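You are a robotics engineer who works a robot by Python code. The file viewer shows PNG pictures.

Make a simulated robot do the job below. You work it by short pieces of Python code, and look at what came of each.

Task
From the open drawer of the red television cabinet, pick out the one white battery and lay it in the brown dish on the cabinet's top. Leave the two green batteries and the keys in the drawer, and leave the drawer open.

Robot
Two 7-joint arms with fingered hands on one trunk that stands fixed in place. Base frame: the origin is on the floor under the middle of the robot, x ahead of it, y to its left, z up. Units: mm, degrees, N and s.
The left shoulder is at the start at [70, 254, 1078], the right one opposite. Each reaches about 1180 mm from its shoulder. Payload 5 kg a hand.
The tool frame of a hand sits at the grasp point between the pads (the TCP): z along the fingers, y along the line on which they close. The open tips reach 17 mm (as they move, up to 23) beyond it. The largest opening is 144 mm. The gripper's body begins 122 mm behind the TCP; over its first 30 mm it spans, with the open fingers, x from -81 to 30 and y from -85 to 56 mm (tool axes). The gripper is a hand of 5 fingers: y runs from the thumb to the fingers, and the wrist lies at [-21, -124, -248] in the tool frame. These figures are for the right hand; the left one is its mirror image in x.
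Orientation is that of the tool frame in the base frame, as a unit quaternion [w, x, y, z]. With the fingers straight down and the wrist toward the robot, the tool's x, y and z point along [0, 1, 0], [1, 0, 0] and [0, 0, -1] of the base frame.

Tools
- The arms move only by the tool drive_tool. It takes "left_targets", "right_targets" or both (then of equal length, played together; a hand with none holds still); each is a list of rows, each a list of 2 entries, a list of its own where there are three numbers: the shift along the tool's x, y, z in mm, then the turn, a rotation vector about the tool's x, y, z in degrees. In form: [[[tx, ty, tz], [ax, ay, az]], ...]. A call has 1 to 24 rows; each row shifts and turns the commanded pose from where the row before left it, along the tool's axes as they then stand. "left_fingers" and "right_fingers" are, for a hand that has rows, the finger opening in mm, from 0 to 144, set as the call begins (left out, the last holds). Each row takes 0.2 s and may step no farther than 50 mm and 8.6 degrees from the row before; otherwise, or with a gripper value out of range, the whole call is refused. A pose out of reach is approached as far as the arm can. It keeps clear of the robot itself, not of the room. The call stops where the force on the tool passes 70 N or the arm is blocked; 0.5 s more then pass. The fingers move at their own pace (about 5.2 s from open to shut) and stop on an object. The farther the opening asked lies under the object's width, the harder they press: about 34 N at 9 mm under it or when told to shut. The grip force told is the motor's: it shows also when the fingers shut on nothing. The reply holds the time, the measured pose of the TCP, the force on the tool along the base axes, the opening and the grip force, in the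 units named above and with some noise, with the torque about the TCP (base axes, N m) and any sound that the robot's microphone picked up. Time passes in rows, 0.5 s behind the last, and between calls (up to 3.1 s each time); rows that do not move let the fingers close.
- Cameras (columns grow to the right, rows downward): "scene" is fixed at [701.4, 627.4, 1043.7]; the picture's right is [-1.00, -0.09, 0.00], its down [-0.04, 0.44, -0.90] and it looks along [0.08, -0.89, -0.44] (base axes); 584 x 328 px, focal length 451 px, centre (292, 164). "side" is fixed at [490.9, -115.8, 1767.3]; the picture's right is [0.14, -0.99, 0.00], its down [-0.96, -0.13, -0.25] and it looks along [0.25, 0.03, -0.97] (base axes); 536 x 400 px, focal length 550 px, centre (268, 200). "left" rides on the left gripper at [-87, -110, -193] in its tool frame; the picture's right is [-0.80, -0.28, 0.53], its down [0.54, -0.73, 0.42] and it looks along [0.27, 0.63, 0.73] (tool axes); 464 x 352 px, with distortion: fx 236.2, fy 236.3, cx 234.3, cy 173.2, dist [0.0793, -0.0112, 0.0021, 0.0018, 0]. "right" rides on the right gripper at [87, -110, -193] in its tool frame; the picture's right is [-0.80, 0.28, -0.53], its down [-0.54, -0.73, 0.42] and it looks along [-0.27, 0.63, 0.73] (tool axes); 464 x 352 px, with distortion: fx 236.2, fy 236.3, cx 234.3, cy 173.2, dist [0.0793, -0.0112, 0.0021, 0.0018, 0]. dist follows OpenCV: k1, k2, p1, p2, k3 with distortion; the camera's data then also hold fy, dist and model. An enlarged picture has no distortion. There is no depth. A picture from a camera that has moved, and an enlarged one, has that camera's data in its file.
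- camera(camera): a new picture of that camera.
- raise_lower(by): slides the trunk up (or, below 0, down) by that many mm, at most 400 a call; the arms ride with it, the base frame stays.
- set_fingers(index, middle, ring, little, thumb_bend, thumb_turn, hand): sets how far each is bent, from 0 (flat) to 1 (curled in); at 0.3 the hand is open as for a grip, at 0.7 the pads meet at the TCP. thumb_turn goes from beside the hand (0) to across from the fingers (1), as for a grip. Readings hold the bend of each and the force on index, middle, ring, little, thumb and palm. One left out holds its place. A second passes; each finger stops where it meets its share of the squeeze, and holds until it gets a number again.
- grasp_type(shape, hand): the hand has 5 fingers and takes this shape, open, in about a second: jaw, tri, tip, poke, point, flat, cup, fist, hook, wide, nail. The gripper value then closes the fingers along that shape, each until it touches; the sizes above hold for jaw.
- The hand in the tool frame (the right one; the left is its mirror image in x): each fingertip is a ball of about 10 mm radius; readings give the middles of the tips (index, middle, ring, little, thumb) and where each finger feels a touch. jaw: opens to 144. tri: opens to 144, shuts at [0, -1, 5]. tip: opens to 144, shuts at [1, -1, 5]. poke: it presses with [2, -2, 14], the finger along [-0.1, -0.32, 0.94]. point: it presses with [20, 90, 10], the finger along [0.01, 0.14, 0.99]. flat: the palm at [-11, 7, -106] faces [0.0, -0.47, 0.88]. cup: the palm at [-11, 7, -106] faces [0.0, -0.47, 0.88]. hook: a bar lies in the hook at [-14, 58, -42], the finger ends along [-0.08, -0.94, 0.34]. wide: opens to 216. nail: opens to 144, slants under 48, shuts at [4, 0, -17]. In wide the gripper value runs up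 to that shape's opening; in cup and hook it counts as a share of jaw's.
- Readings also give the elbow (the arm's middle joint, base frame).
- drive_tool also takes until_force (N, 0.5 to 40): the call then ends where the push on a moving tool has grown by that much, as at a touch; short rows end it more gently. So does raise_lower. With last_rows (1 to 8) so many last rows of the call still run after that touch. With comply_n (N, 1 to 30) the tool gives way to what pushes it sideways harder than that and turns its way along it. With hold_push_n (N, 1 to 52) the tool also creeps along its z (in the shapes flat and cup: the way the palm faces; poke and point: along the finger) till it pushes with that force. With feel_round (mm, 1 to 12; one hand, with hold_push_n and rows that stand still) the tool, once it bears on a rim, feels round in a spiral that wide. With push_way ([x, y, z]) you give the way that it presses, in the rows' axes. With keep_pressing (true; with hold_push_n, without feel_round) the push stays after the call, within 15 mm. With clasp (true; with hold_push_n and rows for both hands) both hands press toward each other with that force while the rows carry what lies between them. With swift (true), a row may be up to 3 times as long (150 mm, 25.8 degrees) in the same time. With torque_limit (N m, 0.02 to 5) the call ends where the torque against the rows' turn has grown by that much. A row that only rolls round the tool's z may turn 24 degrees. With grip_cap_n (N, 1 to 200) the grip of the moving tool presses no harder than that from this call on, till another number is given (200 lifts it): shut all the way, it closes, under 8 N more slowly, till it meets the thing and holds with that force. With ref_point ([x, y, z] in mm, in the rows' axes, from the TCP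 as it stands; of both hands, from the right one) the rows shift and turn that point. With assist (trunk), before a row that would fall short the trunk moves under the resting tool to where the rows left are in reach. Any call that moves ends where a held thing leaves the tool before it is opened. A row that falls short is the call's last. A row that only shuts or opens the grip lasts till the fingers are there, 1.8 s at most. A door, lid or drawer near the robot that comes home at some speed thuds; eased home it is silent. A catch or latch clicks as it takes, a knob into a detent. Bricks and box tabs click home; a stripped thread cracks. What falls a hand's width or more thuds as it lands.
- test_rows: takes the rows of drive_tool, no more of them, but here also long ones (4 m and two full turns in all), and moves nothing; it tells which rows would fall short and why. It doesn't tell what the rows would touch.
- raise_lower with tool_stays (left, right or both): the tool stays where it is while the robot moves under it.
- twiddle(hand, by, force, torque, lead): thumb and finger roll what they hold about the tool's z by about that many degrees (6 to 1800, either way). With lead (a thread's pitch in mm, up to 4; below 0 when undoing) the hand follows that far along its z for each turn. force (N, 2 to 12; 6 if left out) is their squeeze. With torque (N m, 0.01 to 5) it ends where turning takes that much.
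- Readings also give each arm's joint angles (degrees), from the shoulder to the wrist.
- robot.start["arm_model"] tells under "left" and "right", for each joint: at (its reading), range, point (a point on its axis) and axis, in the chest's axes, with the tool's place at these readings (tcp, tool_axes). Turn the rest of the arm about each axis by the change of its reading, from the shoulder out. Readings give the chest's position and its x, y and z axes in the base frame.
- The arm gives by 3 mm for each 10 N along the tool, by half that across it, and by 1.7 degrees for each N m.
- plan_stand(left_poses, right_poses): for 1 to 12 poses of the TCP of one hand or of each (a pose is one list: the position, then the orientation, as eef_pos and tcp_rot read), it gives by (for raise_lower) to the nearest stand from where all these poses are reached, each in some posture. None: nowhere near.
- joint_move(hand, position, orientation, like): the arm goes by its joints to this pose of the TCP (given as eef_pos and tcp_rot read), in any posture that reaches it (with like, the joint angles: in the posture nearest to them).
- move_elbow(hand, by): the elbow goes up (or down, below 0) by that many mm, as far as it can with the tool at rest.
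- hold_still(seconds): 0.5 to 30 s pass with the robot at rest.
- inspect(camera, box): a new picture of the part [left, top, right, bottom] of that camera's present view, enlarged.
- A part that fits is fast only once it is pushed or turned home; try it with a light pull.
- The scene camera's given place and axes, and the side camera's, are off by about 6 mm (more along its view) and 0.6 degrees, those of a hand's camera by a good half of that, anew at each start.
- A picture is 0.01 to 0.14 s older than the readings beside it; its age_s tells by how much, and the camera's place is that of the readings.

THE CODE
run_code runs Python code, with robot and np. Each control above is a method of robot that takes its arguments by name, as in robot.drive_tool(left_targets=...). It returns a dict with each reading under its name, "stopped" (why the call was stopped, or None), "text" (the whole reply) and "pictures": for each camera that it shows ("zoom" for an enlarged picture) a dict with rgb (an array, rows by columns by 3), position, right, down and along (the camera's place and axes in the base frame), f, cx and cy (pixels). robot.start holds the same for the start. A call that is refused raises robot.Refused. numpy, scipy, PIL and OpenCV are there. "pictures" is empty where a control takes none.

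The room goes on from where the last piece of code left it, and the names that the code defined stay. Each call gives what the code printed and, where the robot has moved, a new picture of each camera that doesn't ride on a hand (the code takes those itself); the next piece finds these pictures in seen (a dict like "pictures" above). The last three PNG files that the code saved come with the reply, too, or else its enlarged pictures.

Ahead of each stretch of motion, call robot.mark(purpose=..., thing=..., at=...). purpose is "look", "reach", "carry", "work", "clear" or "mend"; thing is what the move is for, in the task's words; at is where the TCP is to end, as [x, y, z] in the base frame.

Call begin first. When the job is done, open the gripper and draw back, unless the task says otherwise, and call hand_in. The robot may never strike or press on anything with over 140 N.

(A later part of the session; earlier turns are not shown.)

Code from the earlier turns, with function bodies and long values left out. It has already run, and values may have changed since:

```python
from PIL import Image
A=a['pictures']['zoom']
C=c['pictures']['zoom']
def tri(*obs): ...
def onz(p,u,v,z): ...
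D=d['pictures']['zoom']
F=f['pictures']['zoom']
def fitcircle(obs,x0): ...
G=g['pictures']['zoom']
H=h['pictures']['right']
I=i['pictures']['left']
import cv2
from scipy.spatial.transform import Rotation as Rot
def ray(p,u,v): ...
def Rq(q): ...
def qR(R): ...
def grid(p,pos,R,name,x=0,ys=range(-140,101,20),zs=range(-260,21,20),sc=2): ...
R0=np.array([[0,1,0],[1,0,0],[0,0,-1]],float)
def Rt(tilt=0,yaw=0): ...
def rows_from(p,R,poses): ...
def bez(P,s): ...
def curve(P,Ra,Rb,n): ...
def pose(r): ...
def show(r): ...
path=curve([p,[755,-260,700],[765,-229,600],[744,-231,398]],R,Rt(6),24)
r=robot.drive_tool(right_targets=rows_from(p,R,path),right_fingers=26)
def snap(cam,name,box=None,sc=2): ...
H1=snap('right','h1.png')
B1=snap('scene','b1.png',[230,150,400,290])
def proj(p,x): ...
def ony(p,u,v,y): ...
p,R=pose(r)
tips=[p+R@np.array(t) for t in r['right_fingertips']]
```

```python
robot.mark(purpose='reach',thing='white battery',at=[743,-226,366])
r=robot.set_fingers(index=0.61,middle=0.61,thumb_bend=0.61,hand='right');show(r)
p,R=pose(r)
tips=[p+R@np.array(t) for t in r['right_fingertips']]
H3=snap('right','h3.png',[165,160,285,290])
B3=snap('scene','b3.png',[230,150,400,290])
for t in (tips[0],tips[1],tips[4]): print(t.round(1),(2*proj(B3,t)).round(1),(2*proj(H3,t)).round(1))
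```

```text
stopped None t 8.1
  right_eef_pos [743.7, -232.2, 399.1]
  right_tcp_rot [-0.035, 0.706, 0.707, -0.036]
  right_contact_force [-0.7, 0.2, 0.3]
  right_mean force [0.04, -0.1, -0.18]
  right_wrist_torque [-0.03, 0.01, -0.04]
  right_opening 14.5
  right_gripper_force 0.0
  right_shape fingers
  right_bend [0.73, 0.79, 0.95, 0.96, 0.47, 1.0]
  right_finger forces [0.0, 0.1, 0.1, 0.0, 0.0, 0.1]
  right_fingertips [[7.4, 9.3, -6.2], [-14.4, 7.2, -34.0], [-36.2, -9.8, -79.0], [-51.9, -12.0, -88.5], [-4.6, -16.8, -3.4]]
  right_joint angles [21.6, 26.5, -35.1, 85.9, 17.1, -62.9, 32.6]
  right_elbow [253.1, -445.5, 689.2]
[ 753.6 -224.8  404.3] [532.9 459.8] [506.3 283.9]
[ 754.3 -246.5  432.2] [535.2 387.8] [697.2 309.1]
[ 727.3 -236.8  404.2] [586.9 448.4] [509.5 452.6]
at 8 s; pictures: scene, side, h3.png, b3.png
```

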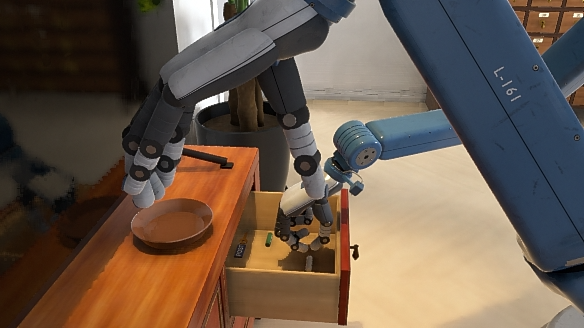

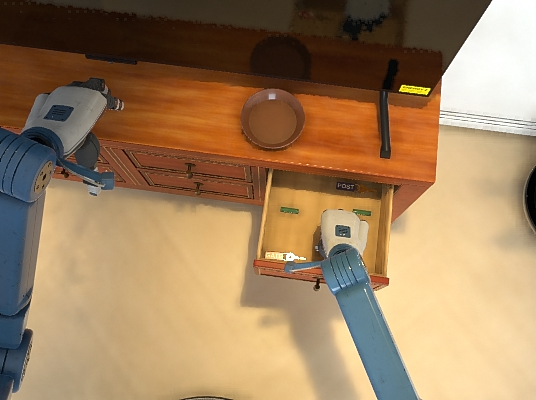

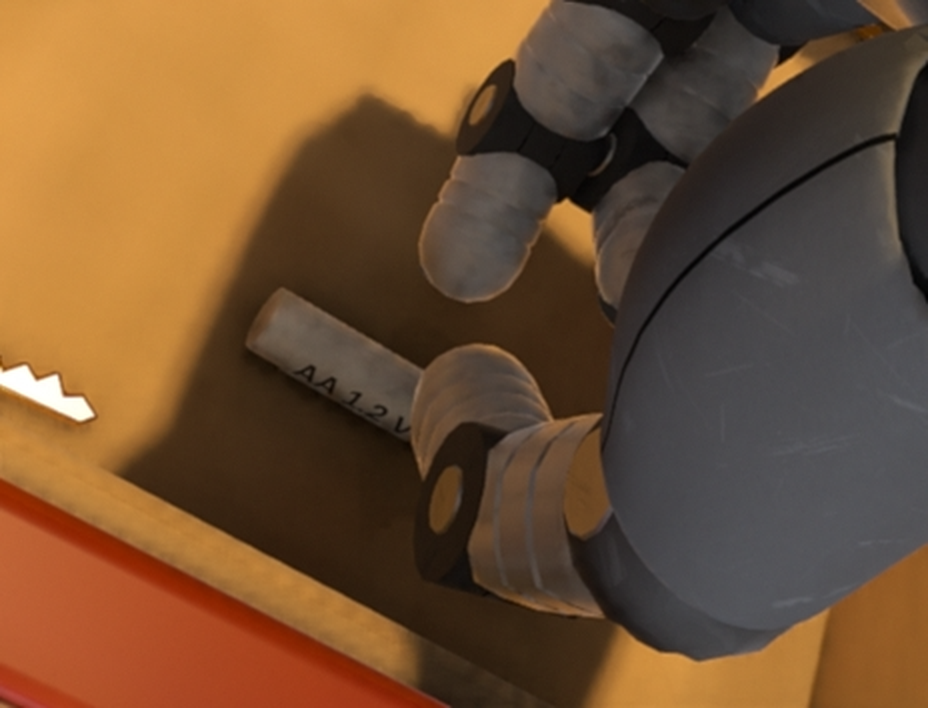

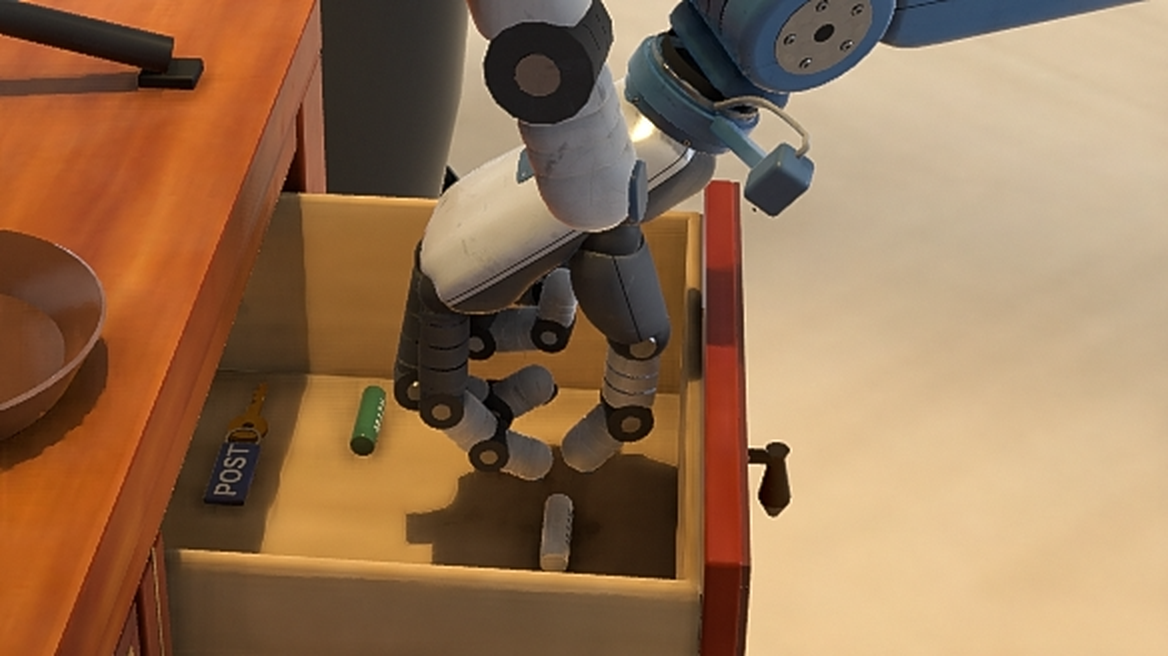

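```python
r=robot.camera(camera='right');print(r['text'])
H4=r['pictures']['right'];Image.fromarray(H4['rgb']).resize((928,704),Image.LANCZOS).save('h4.png')
B4=snap('scene','b4.png',[230,150,400,290])
A4=snap('side','a4.png',[240,160,410,300])
```

```text
taken
at 8 s; pictures: h4.png, b4.png, a4.png
```

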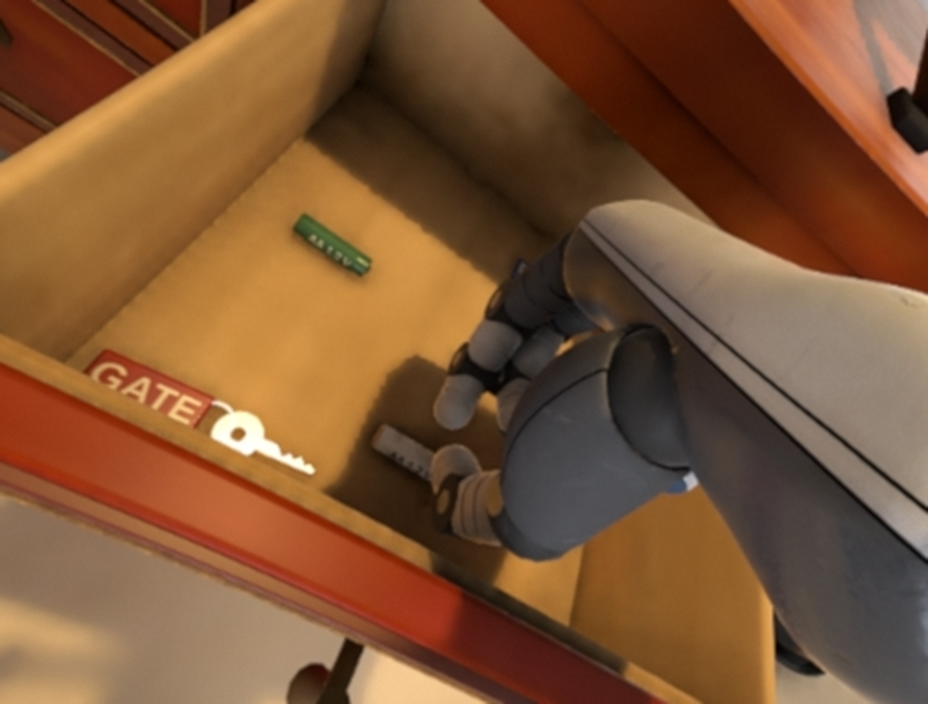

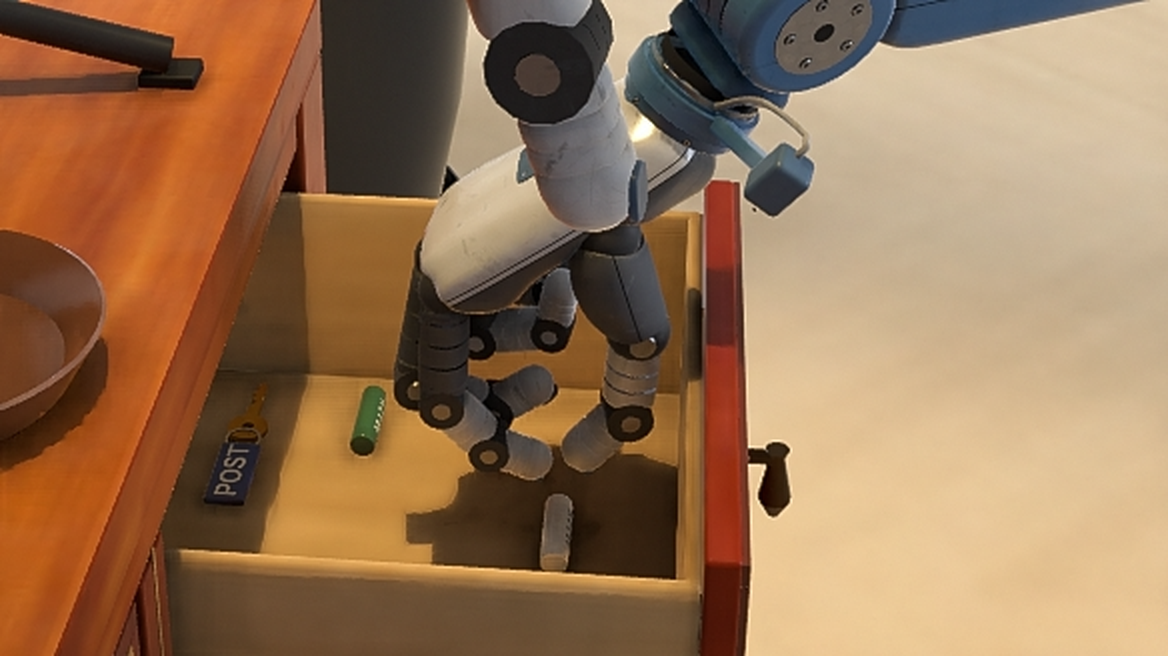

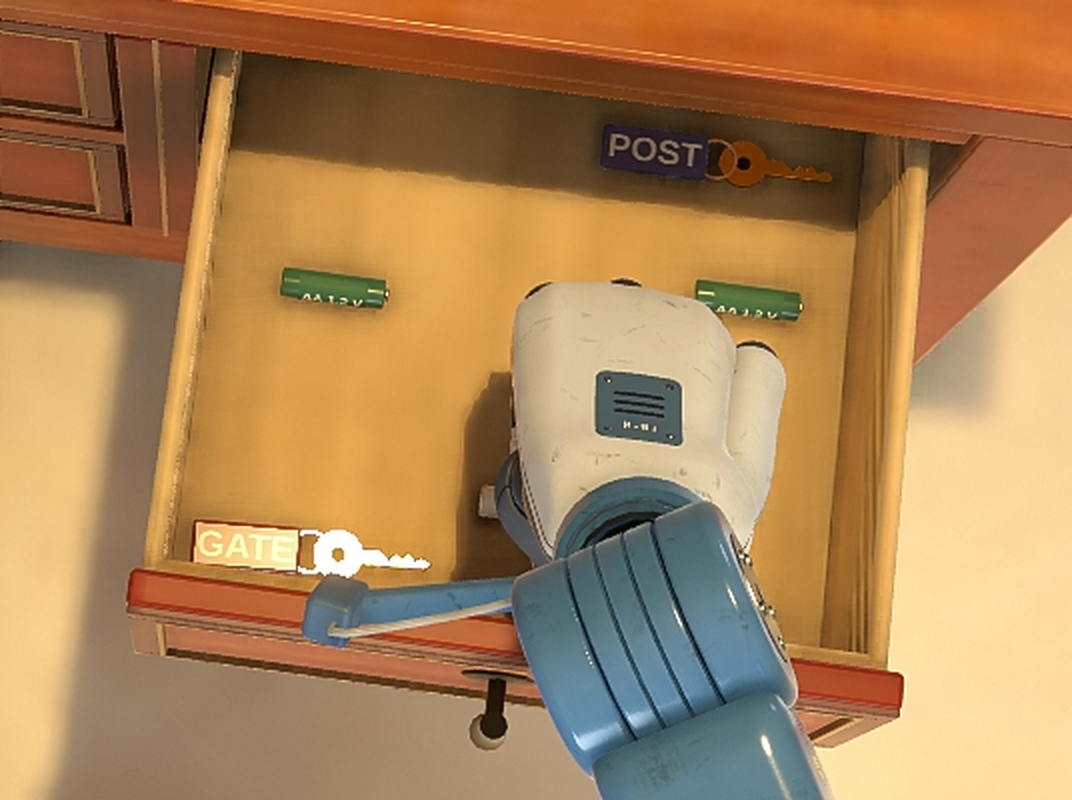

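```python
r=robot.hold_still(seconds=1.0);show(r)
p,R=pose(r)
tips=[p+R@np.array(t) for t in r['right_fingertips']]
H3=snap('right','h3.png',[165,160,285,290])
B3=snap('scene','b3.png',[230,150,400,290])
for t in (tips[0],tips[1],tips[4]): print(t.round(1),(2*proj(B3,t)).round(1),(2*proj(H3,t)).round(1))
```

```text
stopped None t 9.1
  right_eef_pos [743.7, -232.3, 399.2]
  right_tcp_rot [-0.035, 0.706, 0.707, -0.036]
  right_contact_force [-0.3, -0.1, 0.6]
  right_mean force [-0.2, 0.04, 0.05]
  right_wrist_torque [-0.01, 0.04, 0.02]
  right_opening 38.8
  right_gripper_force 0.1
  right_shape fingers
  right_bend [0.62, 0.74, 0.95, 0.96, 0.6, 1.0]
  right_finger forces [0.0, 0.1, 0.0, 0.0, 0.0, 0.1]
  right_fingertips [[7.7, 25.2, 4.8], [-14.6, 9.5, -17.4], [-36.2, -9.8, -79.0], [-51.9, -12.0, -88.5], [-7.4, -26.7, 1.9]]
  right_joint angles [21.6, 26.5, -35.1, 85.9, 17.1, -62.9, 32.6]
  right_elbow [253.1, -445.5, 689.2]
[ 768.3 -224.6  391.9] [503.2 478.6] [499.2 231.7]
[ 754.9 -246.9  415.6] [533.6 414.8] [641.1 326.2]
[ 717.  -239.7  400. ] [607.7 452.9] [489.6 520.7]
at 9 s; pictures: scene, side, h3.png, b3.png
```

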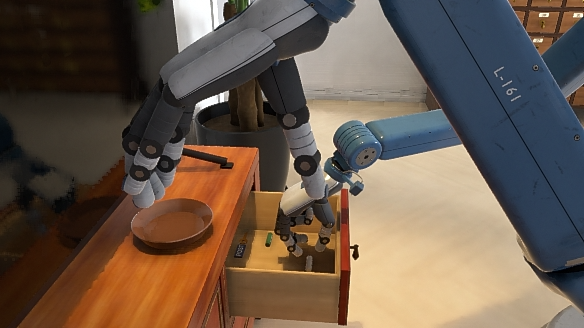

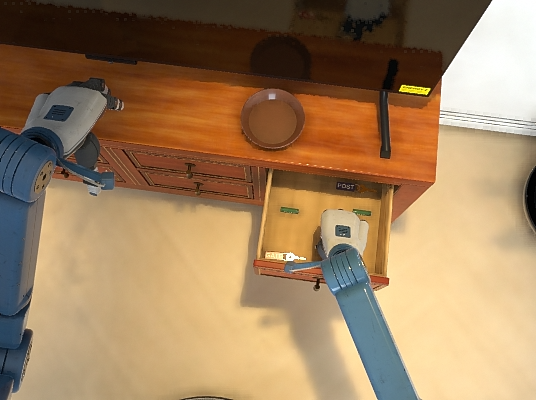

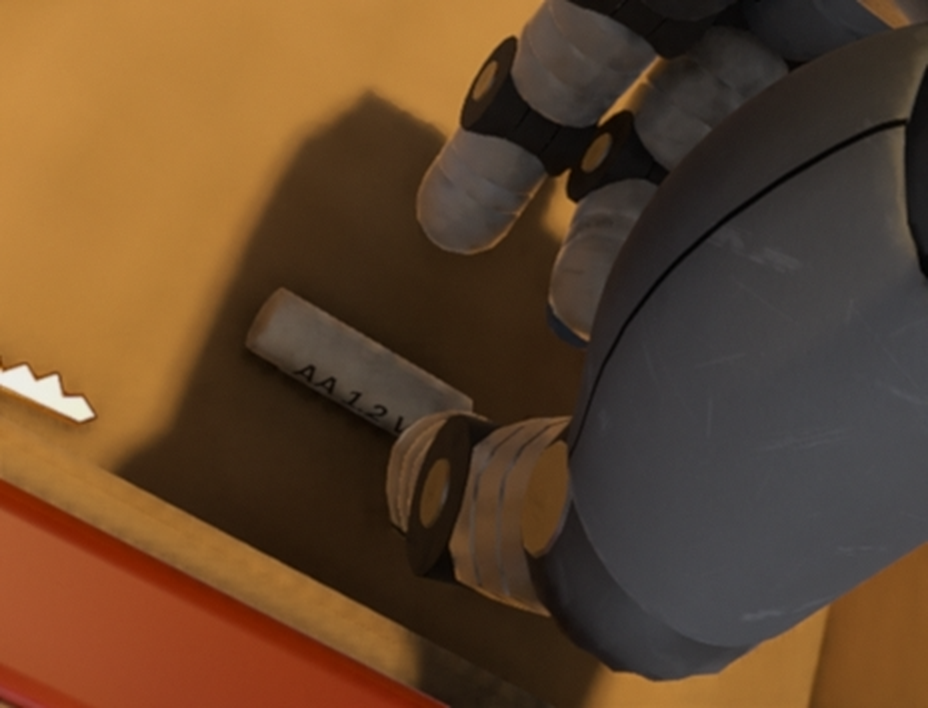

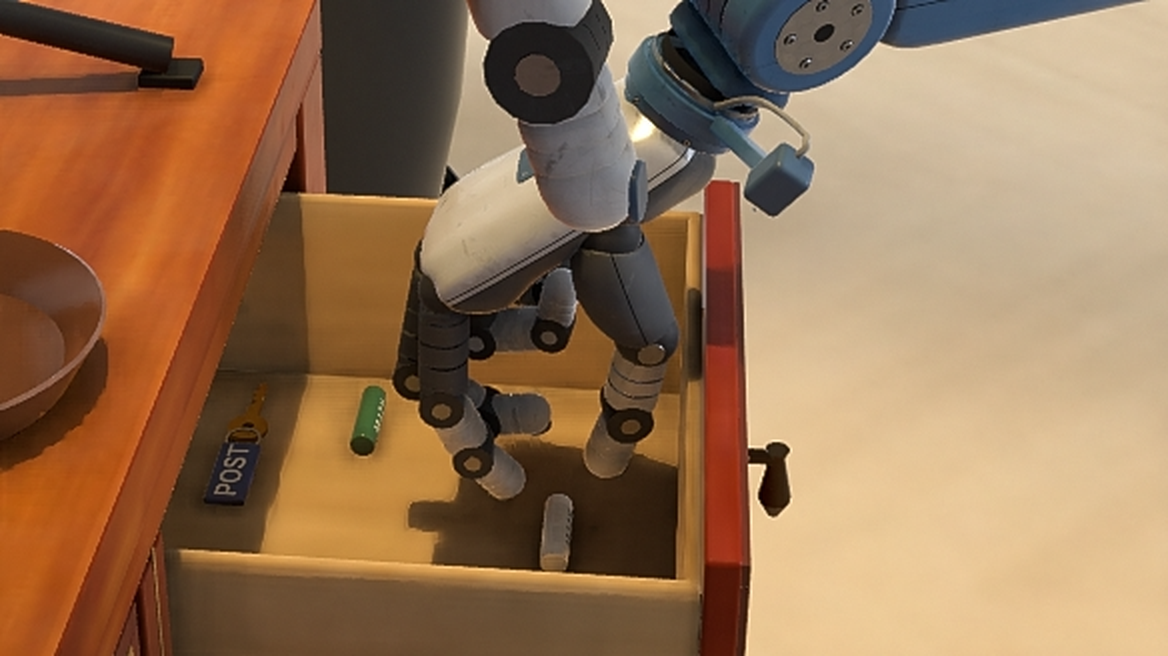

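```python
print('knuckle',ony(B3,679/2,335/2,-235))
robot.mark(purpose='reach',thing='white battery',at=[750,-228,368])
path=[]
rv=Rot.from_matrix(R.T@Rt(1)).as_rotvec()
for e,z in zip([.2,.45,.7,.9,1,1,1],[397,393,389,384.5,380,376,373]):
    q=p+(np.array([750,-228,0])-p)*e;q[2]=z
    path.append((q,R@Rot.from_rotvec(rv*e).as_matrix()))
for z in np.arange(371.5,360,-1.5): path.append(([750,-228,z],Rt(1)))
rows=rows_from(p,R,path)
r=robot.drive_tool(right_targets=rows,until_force=2);show(r)
p,R=pose(r)
tips=[p+R@np.array(t) for t in r['right_fingertips']]
H5=snap('right','h5.png',[165,160,285,290])
B5=snap('scene','b5.png',[268,220,358,285])
for t in (tips[0],tips[1],tips[4]): print(t.round(1),(2*proj(B5,t)).round(1),(2*proj(H5,t)).round(1))
```

```text
knuckle [ 684.4 -235.   475.6]
stopped stopped in row 14 (right hand): the force on the tool changed by as much as was asked; the commanded pose now lies on the row's line, as far along as the tool got t 12.3
  right_eef_pos [749.9, -227.2, 364.7]
  right_tcp_rot [-0.007, 0.707, 0.707, -0.006]
  right_contact_force [-1.6, -1.3, 4.5]
  right_wrist_torque [0.03, -0.04, -0.02]
  right_opening 39.7
  right_gripper_force 1.7
  right_shape fingers
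  right_bend [0.61, 0.61, 0.95, 0.96, 0.6, 1.0]
  right_finger forces [3.7, 0.0, 0.0, 0.0, 0.0, 0.0]
  right_fingertips [[8.7, 25.0, 6.0], [-15.9, 26.2, 4.7], [-36.2, -9.8, -79.0], [-51.9, -12.0, -88.5], [-7.4, -26.7, 1.9]]
  right_touch [[14.8, 26.6, 18.1], None, None, None, None]
  right_joint angles [19.1, 25.1, -35.1, 83.0, 11.5, -54.9, 34.8]
  right_elbow [239.1, -434.8, 675.8]
[ 774.8 -218.5  358.3] [399.6 455. ] [482.7 231.6]
[ 776.  -243.1  359.5] [403.6 384.6] [589.1 288.6]
[ 723.2 -234.6  363.3] [623.6 407.5] [479.9 520.5]
at 12 s; pictures: scene, side, h5.png, b5.png
```

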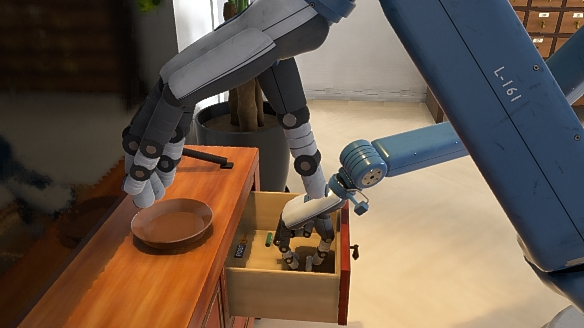

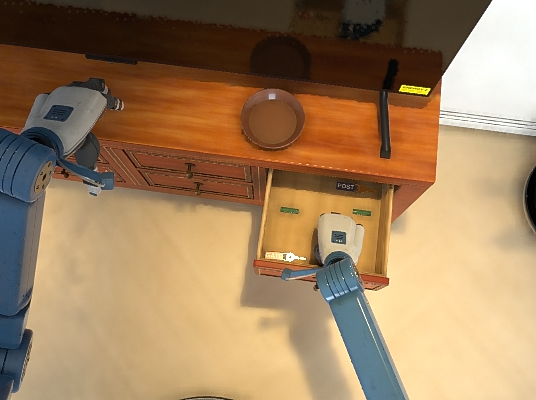

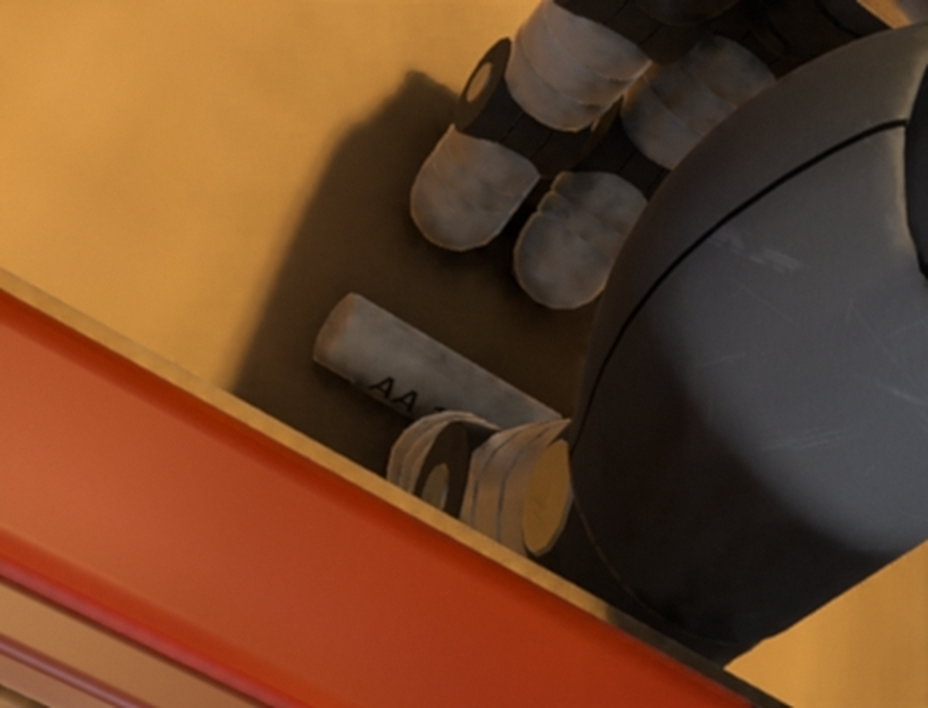

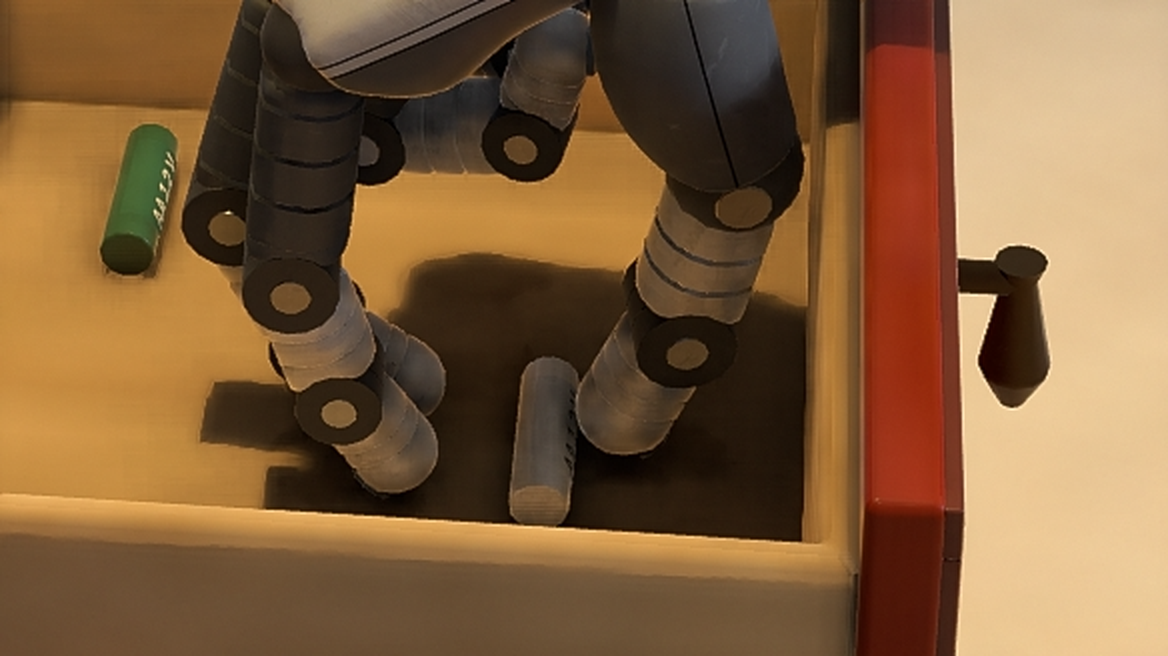

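```python
r=robot.drive_tool(right_targets=[[[0,0,-0.8],[0,0,0]]],grip_cap_n=10);show(r)
r=robot.set_fingers(index=0.71,middle=0.71,thumb_bend=0.70,hand='right');show(r)
p,R=pose(r)
H6=snap('right','h6.png',[165,160,285,290])
B6=snap('scene','b6.png',[268,220,358,285])
```

```text
stopped None t 13.1
  right_eef_pos [750.1, -227.0, 364.4]
  right_tcp_rot [-0.008, 0.707, 0.707, -0.006]
  right_contact_force [0.1, -0.1, 1.1]
  right_wrist_torque [0.04, -0.03, 0.02]
  right_opening 41.8
  right_gripper_force 0.0
  right_shape fingers
  right_bend [0.6, 0.61, 0.95, 0.96, 0.6, 1.0]
  right_finger forces [0.1, 0.1, 0.0, 0.0, 0.0, 0.0]
  right_fingertips [[7.7, 28.5, 5.5], [-15.9, 26.2, 4.7], [-36.2, -9.8, -79.0], [-51.9, -12.0, -88.5], [-7.4, -26.7, 1.9]]
  right_joint angles [19.2, 25.1, -35.1, 82.9, 11.6, -54.9, 34.7]
  right_elbow [238.8, -434.0, 677.8]
stopped None t 14.4
  right_eef_pos [750.2, -226.9, 364.7]
  right_tcp_rot [-0.008, 0.707, 0.707, -0.006]
  right_contact_force [-0.5, 0.5, 2.0]
  right_mean force [0.27, -0.13, 0.42]
  right_wrist_torque [0.02, 0.06, 0.0]
  right_opening 17.7
  right_gripper_force 3.8
  right_shape fingers
  right_bend [0.65, 0.67, 0.95, 0.96, 0.7, 1.0]
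  right_finger forces [1.4, 2.3, 0.0, 0.0, 4.5, 0.0]
  right_fingertips [[9.3, 18.7, 5.4], [-15.5, 15.2, 5.4], [-36.2, -9.8, -79.0], [-51.9, -12.0, -88.5], [-4.3, -11.4, 3.5]]
  right_touch [[10.2, 10.0, 8.6], [-14.8, 8.0, 8.6], None, None, [-6.0, -4.3, 9.8]]
  right_joint angles [19.3, 25.0, -35.2, 83.0, 11.6, -55.0, 34.6]
  right_elbow [240.1, -434.1, 681.6]
at 14 s; pictures: scene, side, h6.png, b6.png
```

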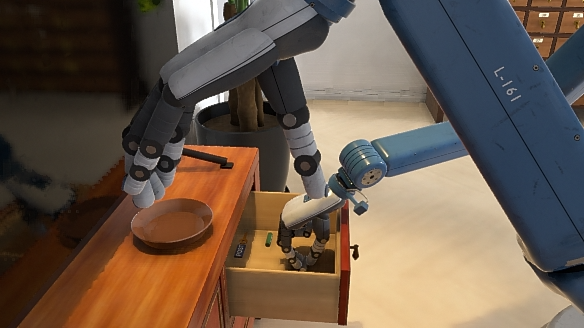

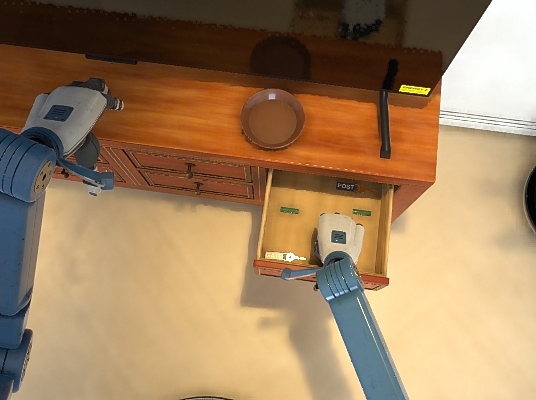

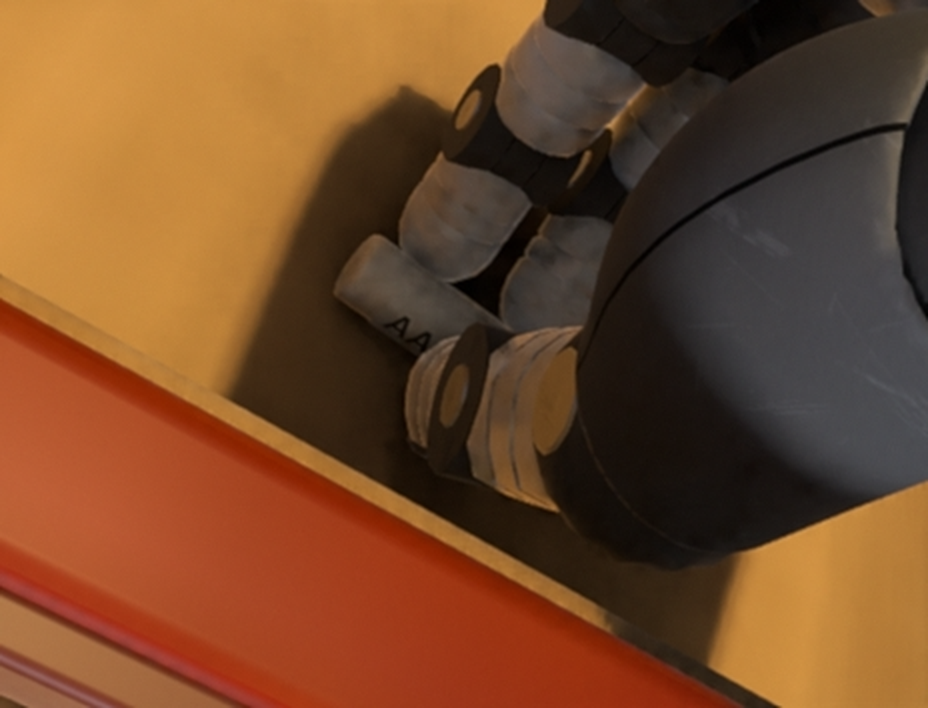

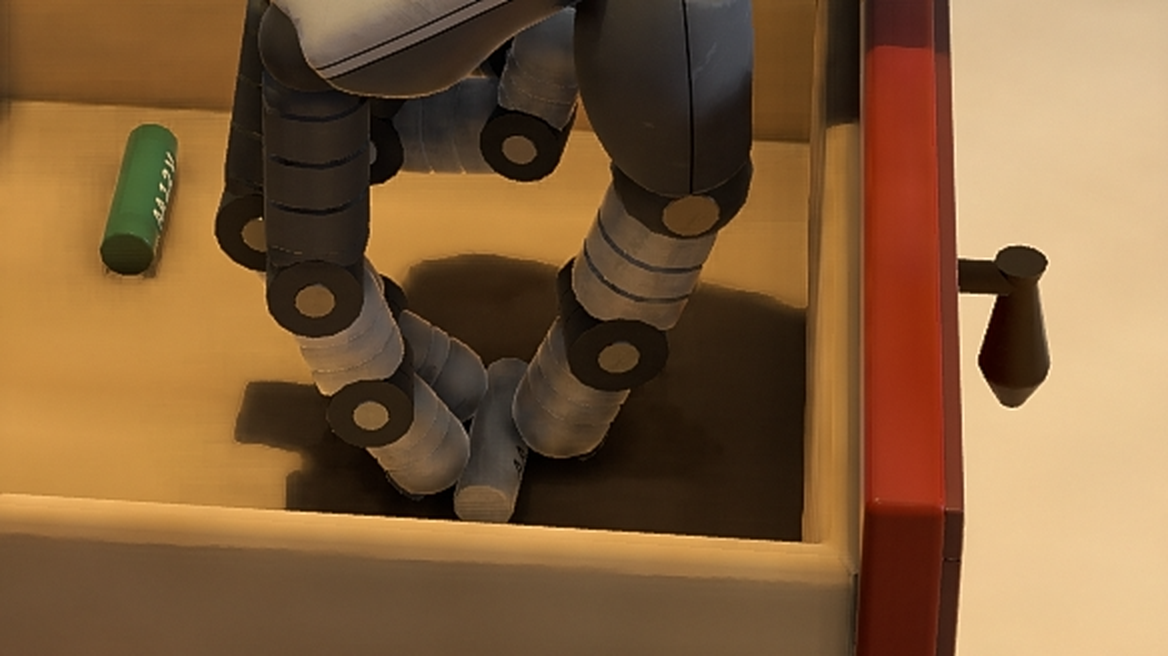

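```python
robot.mark(purpose='carry',thing='white battery',at=[979,-54,572])
path=[(p+[0,0,dz],R) for dz in (2,7,15,23,31)]
r=robot.drive_tool(right_targets=rows_from(p,R,path));show(r)
p,R=pose(r)
H7=snap('right','h7.png',[165,160,285,290])
B7=snap('scene','b7.png',[268,215,358,280])
```

```text
stopped stopped in row 5 (right hand): the held thing left the tool; the commanded pose is now the measured one t 15.6
  right_eef_pos [750.0, -228.0, 389.3]
  right_tcp_rot [-0.007, 0.707, 0.707, -0.006]
  right_contact_force [-0.5, -0.2, 0.1]
  right_wrist_torque [-0.04, 0.02, -0.01]
  right_opening 13.4
  right_gripper_force 0.1
  right_shape fingers
  right_bend [0.67, 0.7, 0.95, 0.96, 0.69, 1.0]
  right_finger forces [0.0, 0.1, 0.0, 0.0, 0.0, 0.0]
  right_fingertips [[9.0, 15.3, 5.9], [-16.1, 11.4, 4.0], [-36.2, -9.8, -79.0], [-51.9, -12.0, -88.5], [-1.2, -12.0, 4.1]]
  right_joint angles [19.3, 25.8, -34.6, 86.2, 12.2, -57.8, 34.7]
  right_elbow [239.8, -439.1, 680.2]
at 16 s; pictures: scene, side, h7.png, b7.png
```

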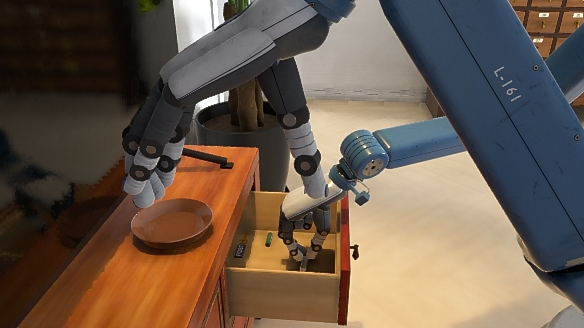

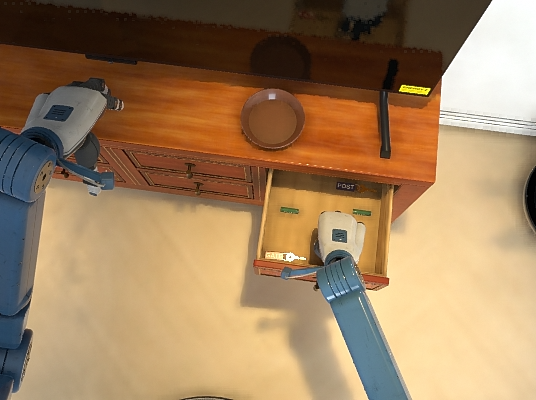

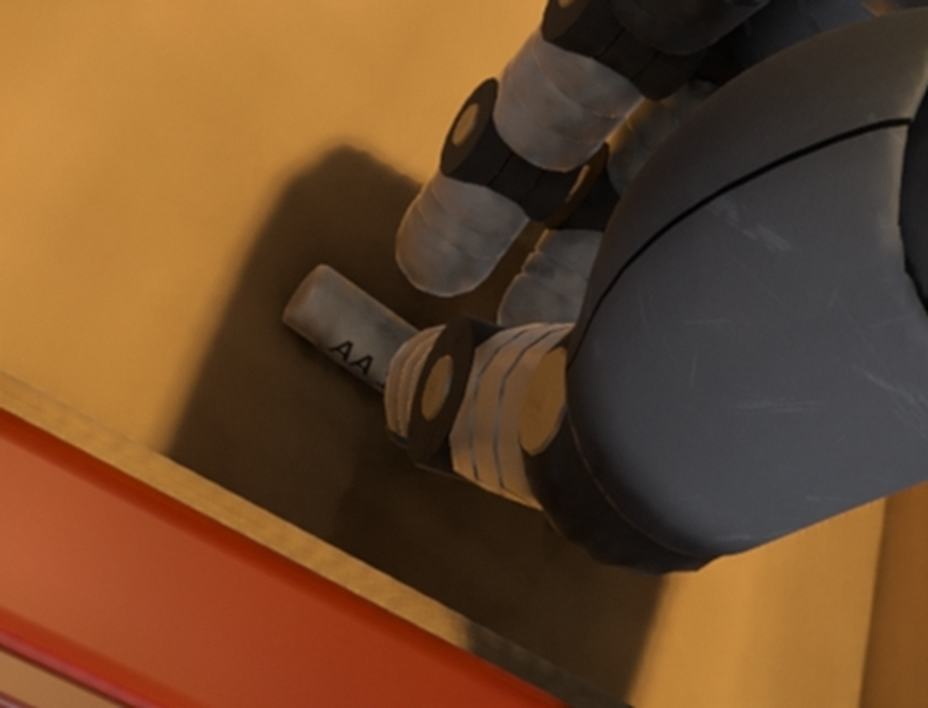

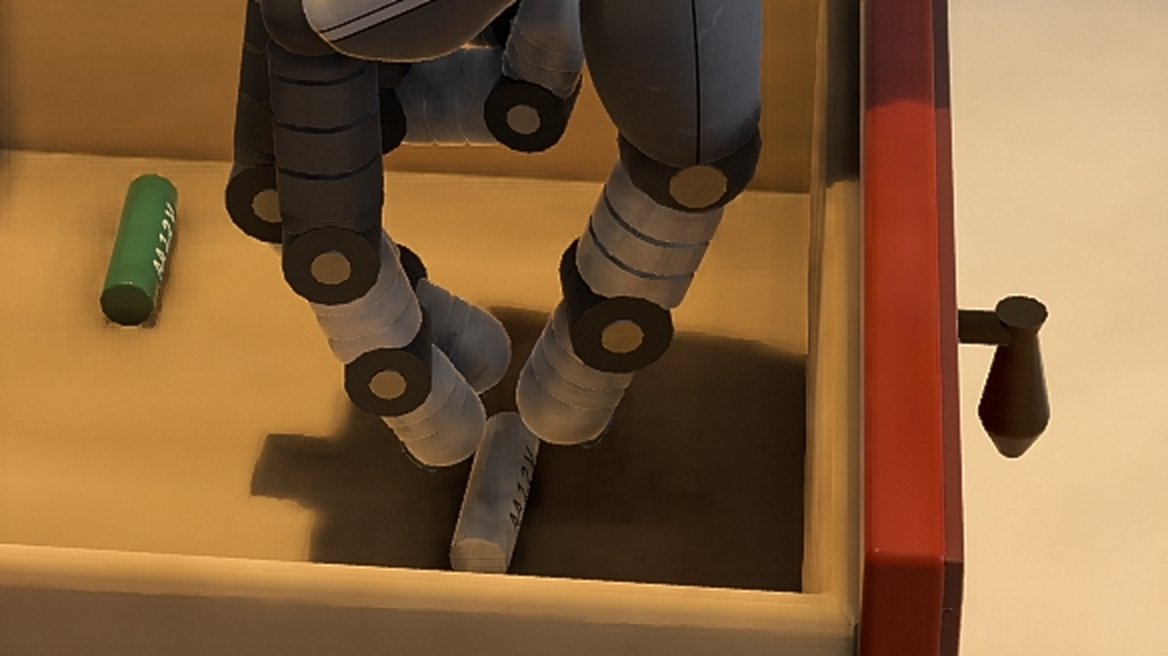

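```python
B8=snap('scene','b8.png',[280,245,330,280])
e1=onz(B7,478/2,556/2,354.5);e2=onz(B7,514/2,430/2,354.5)
print(e1,e2,(e1+e2)/2,np.degrees(np.arctan2(-(e1-e2)[0],(e1-e2)[1])))
tips=[p+R@np.array(t) for t in r['right_fingertips']]
for t in (tips[0],tips[1],tips[4]): print(t.round(1),(2*proj(B8,t)).round(1),(2*proj(H7,t)).round(1))
Hc=dict(H7);Hc['position']=H7['position']+R@np.array([-5,-1,-1.5])
print([(2*proj(Hc,t)).round(1) for t in (tips[0],tips[1],tips[4])])
print(onz(Hc,303/2,294/2,355),onz(Hc,326/2,265/2,358),onz(Hc,416/2,329/2,358))
```

```text
[ 755.5 -206.7  354.5] [ 750.2 -253.9  354.5] [ 752.85 -230.3   354.5 ] -6.406799225219596
[ 765.2 -219.   383.1] [469.1 219.6] [474.6 272.9]
[ 761.3 -244.1  385.1] [515.3  85.9] [580.  353.2]
[ 737.9 -229.2  385.4] [692.4 166.9] [479.4 426.7]
[array([450.7, 257.7]), array([556.2, 337.9]), array([453.9, 410.2])]
[ 757.3 -203.3  355. ] [ 763.7 -204.3  358. ] [ 761.9 -226.9  358. ]
at 16 s; pictures: b8.png
```

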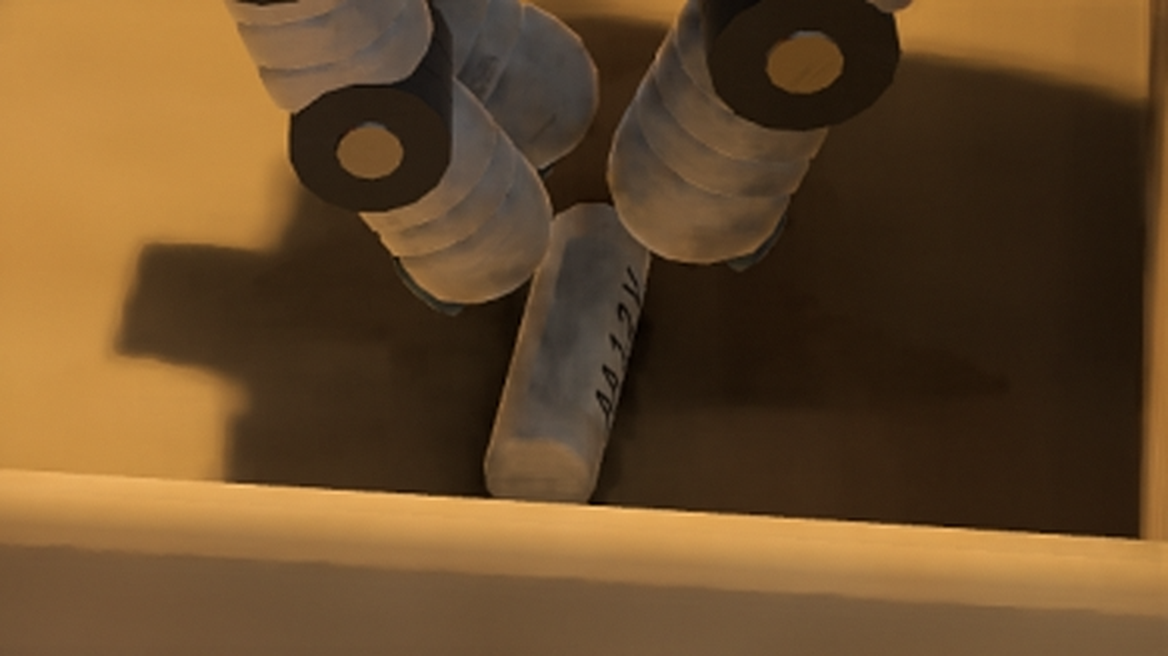

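```python
robot.mark(purpose='mend',thing='white battery',at=[758.5,-235,343])
RG=Rt(1,-6.4)
path=curve([p,[760,-235,388],[759.5,-235,384]],R,RG,5)
rows=rows_from(p,R,path)+[[[0,0,0],[0,0,0]]]*3
r=robot.drive_tool(right_targets=rows,right_fingers=30);show(r)
p,R=pose(r)
tips=[p+R@np.array(t) for t in r['right_fingertips']]
print(np.round(tips,1))
H9=snap('right','h9.png',[165,160,285,290])
B9=snap('scene','b9.png',[268,215,358,280])
```

```text
stopped None t 17.5
  right_eef_pos [760.3, -234.3, 384.2]
  right_tcp_rot [-0.007, 0.746, 0.666, -0.006]
  right_contact_force [-0.1, 0.0, 0.1]
  right_mean force [-0.38, -0.3, -0.23]
  right_wrist_torque [-0.02, 0.01, 0.0]
  right_opening 29.5
  right_gripper_force 0.1
  right_shape nail
  right_bend [0.71, 0.93, 0.95, 0.96, 0.48, 1.0]
  right_finger forces [0.0, 0.1, 0.0, 0.0, 0.1, 0.0]
  right_fingertips [[3.7, 25.3, -15.7], [-13.7, -5.5, -67.1], [-34.5, -9.5, -79.2], [-51.0, -11.7, -88.3], [3.0, -26.6, -18.4]]
  right_joint angles [19.4, 23.5, -32.9, 84.1, 7.5, -59.7, 39.8]
  right_elbow [241.3, -422.1, 677.5]
[[ 786.1 -233.5  399.4]
 [ 754.5 -247.5  451.4]
 [ 748.4 -267.7  463.5]
 [ 744.5 -283.9  472.7]
 [ 734.5 -228.4  403.1]]
at 18 s; pictures: scene, side, h9.png, b9.png
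```

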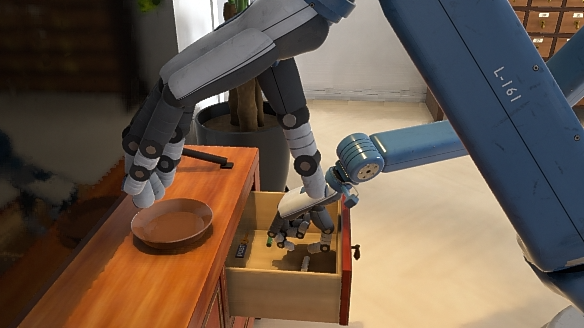

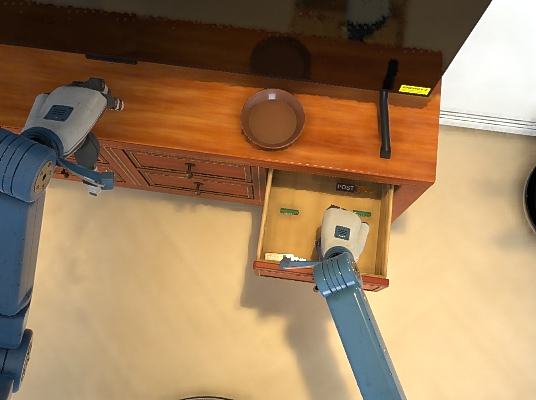

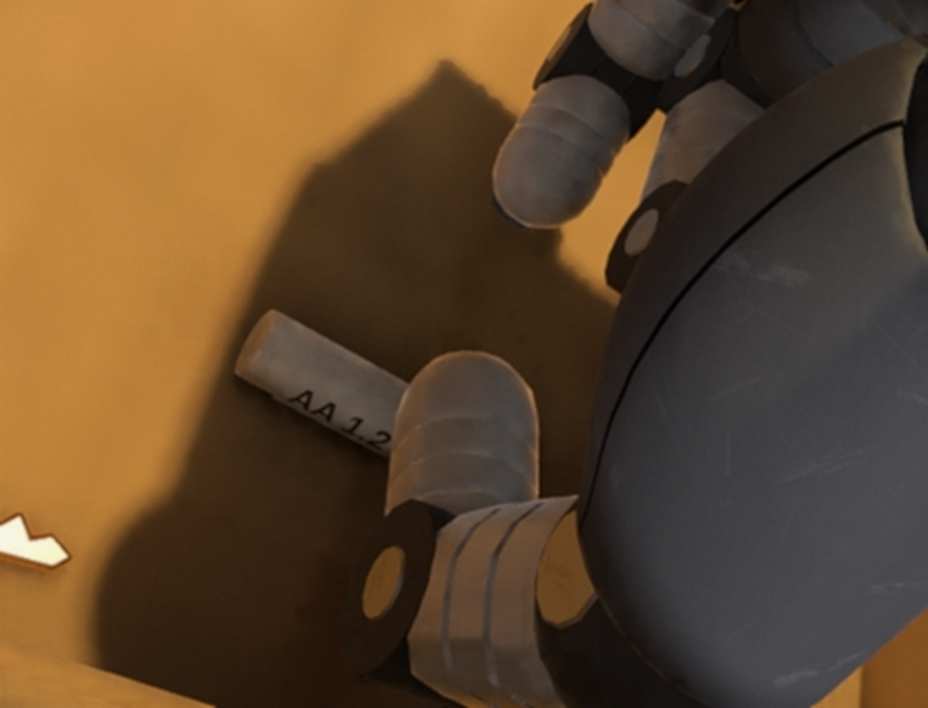

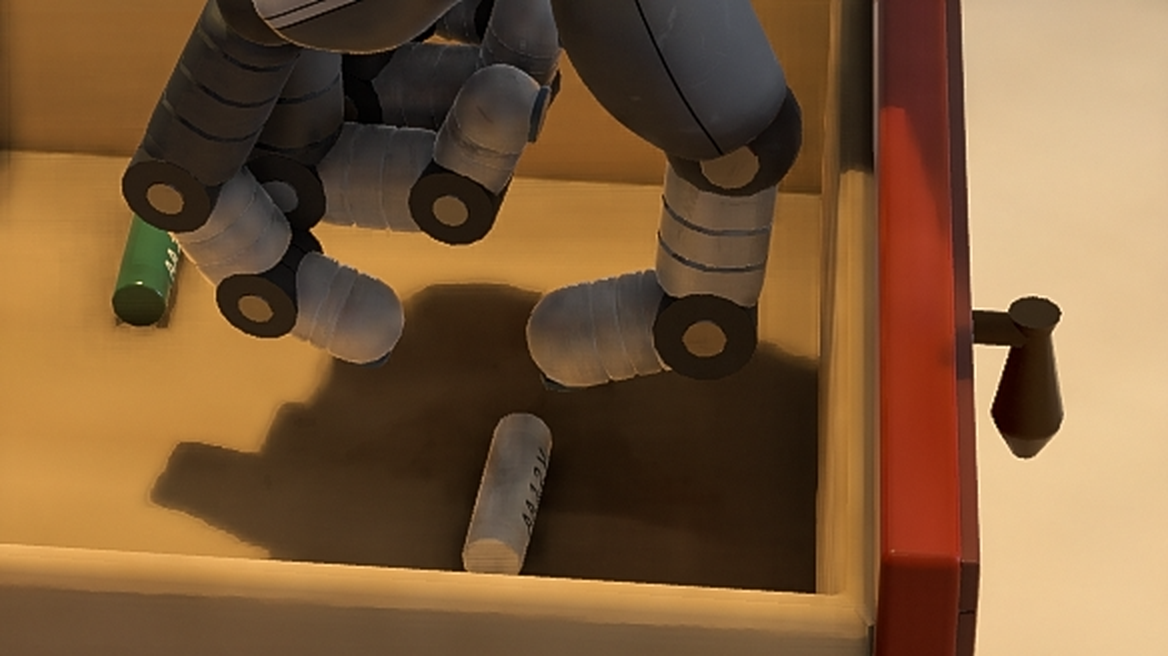

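```python
e1=onz(B9,492/2,557/2,354.5);e2=onz(B9,523/2,431/2,354.5)
print(e1,e2,(e1+e2)/2,np.degrees(np.arctan2(-(e1-e2)[0],(e1-e2)[1])))
print('knuckle',ony(B9,802/2,130/2,-218),'thumb tip',ony(B9,527/2,335/2,-229),'index tip',ony(B9,404/2,322/2,-232),'wall',onz(B9,837/2,250/2,461),onz(B9,834/2,560/2,461))
print([(2*proj(B9,t)).round(1) for t in (tips[0],tips[4])])
B10=snap('scene','b10.png',[305,195,365,245])
H10=snap('right','h10.png')
```

```text
[ 752.2 -206.7  354.5] [ 748.1 -253.7  354.5] [ 750.15 -230.2   354.5 ] -4.985521790742781
knuckle [ 685.5 -218.   469.8] thumb tip [ 746.2 -229.   401.5] index tip [ 775.1 -232.   400.9] wall [ 677.3 -186.   461. ] [677.6 -83.2 461. ]
[array([357.3, 320.5]), array([577.4, 333.8])]
at 18 s; pictures: b10.png, h10.png
```

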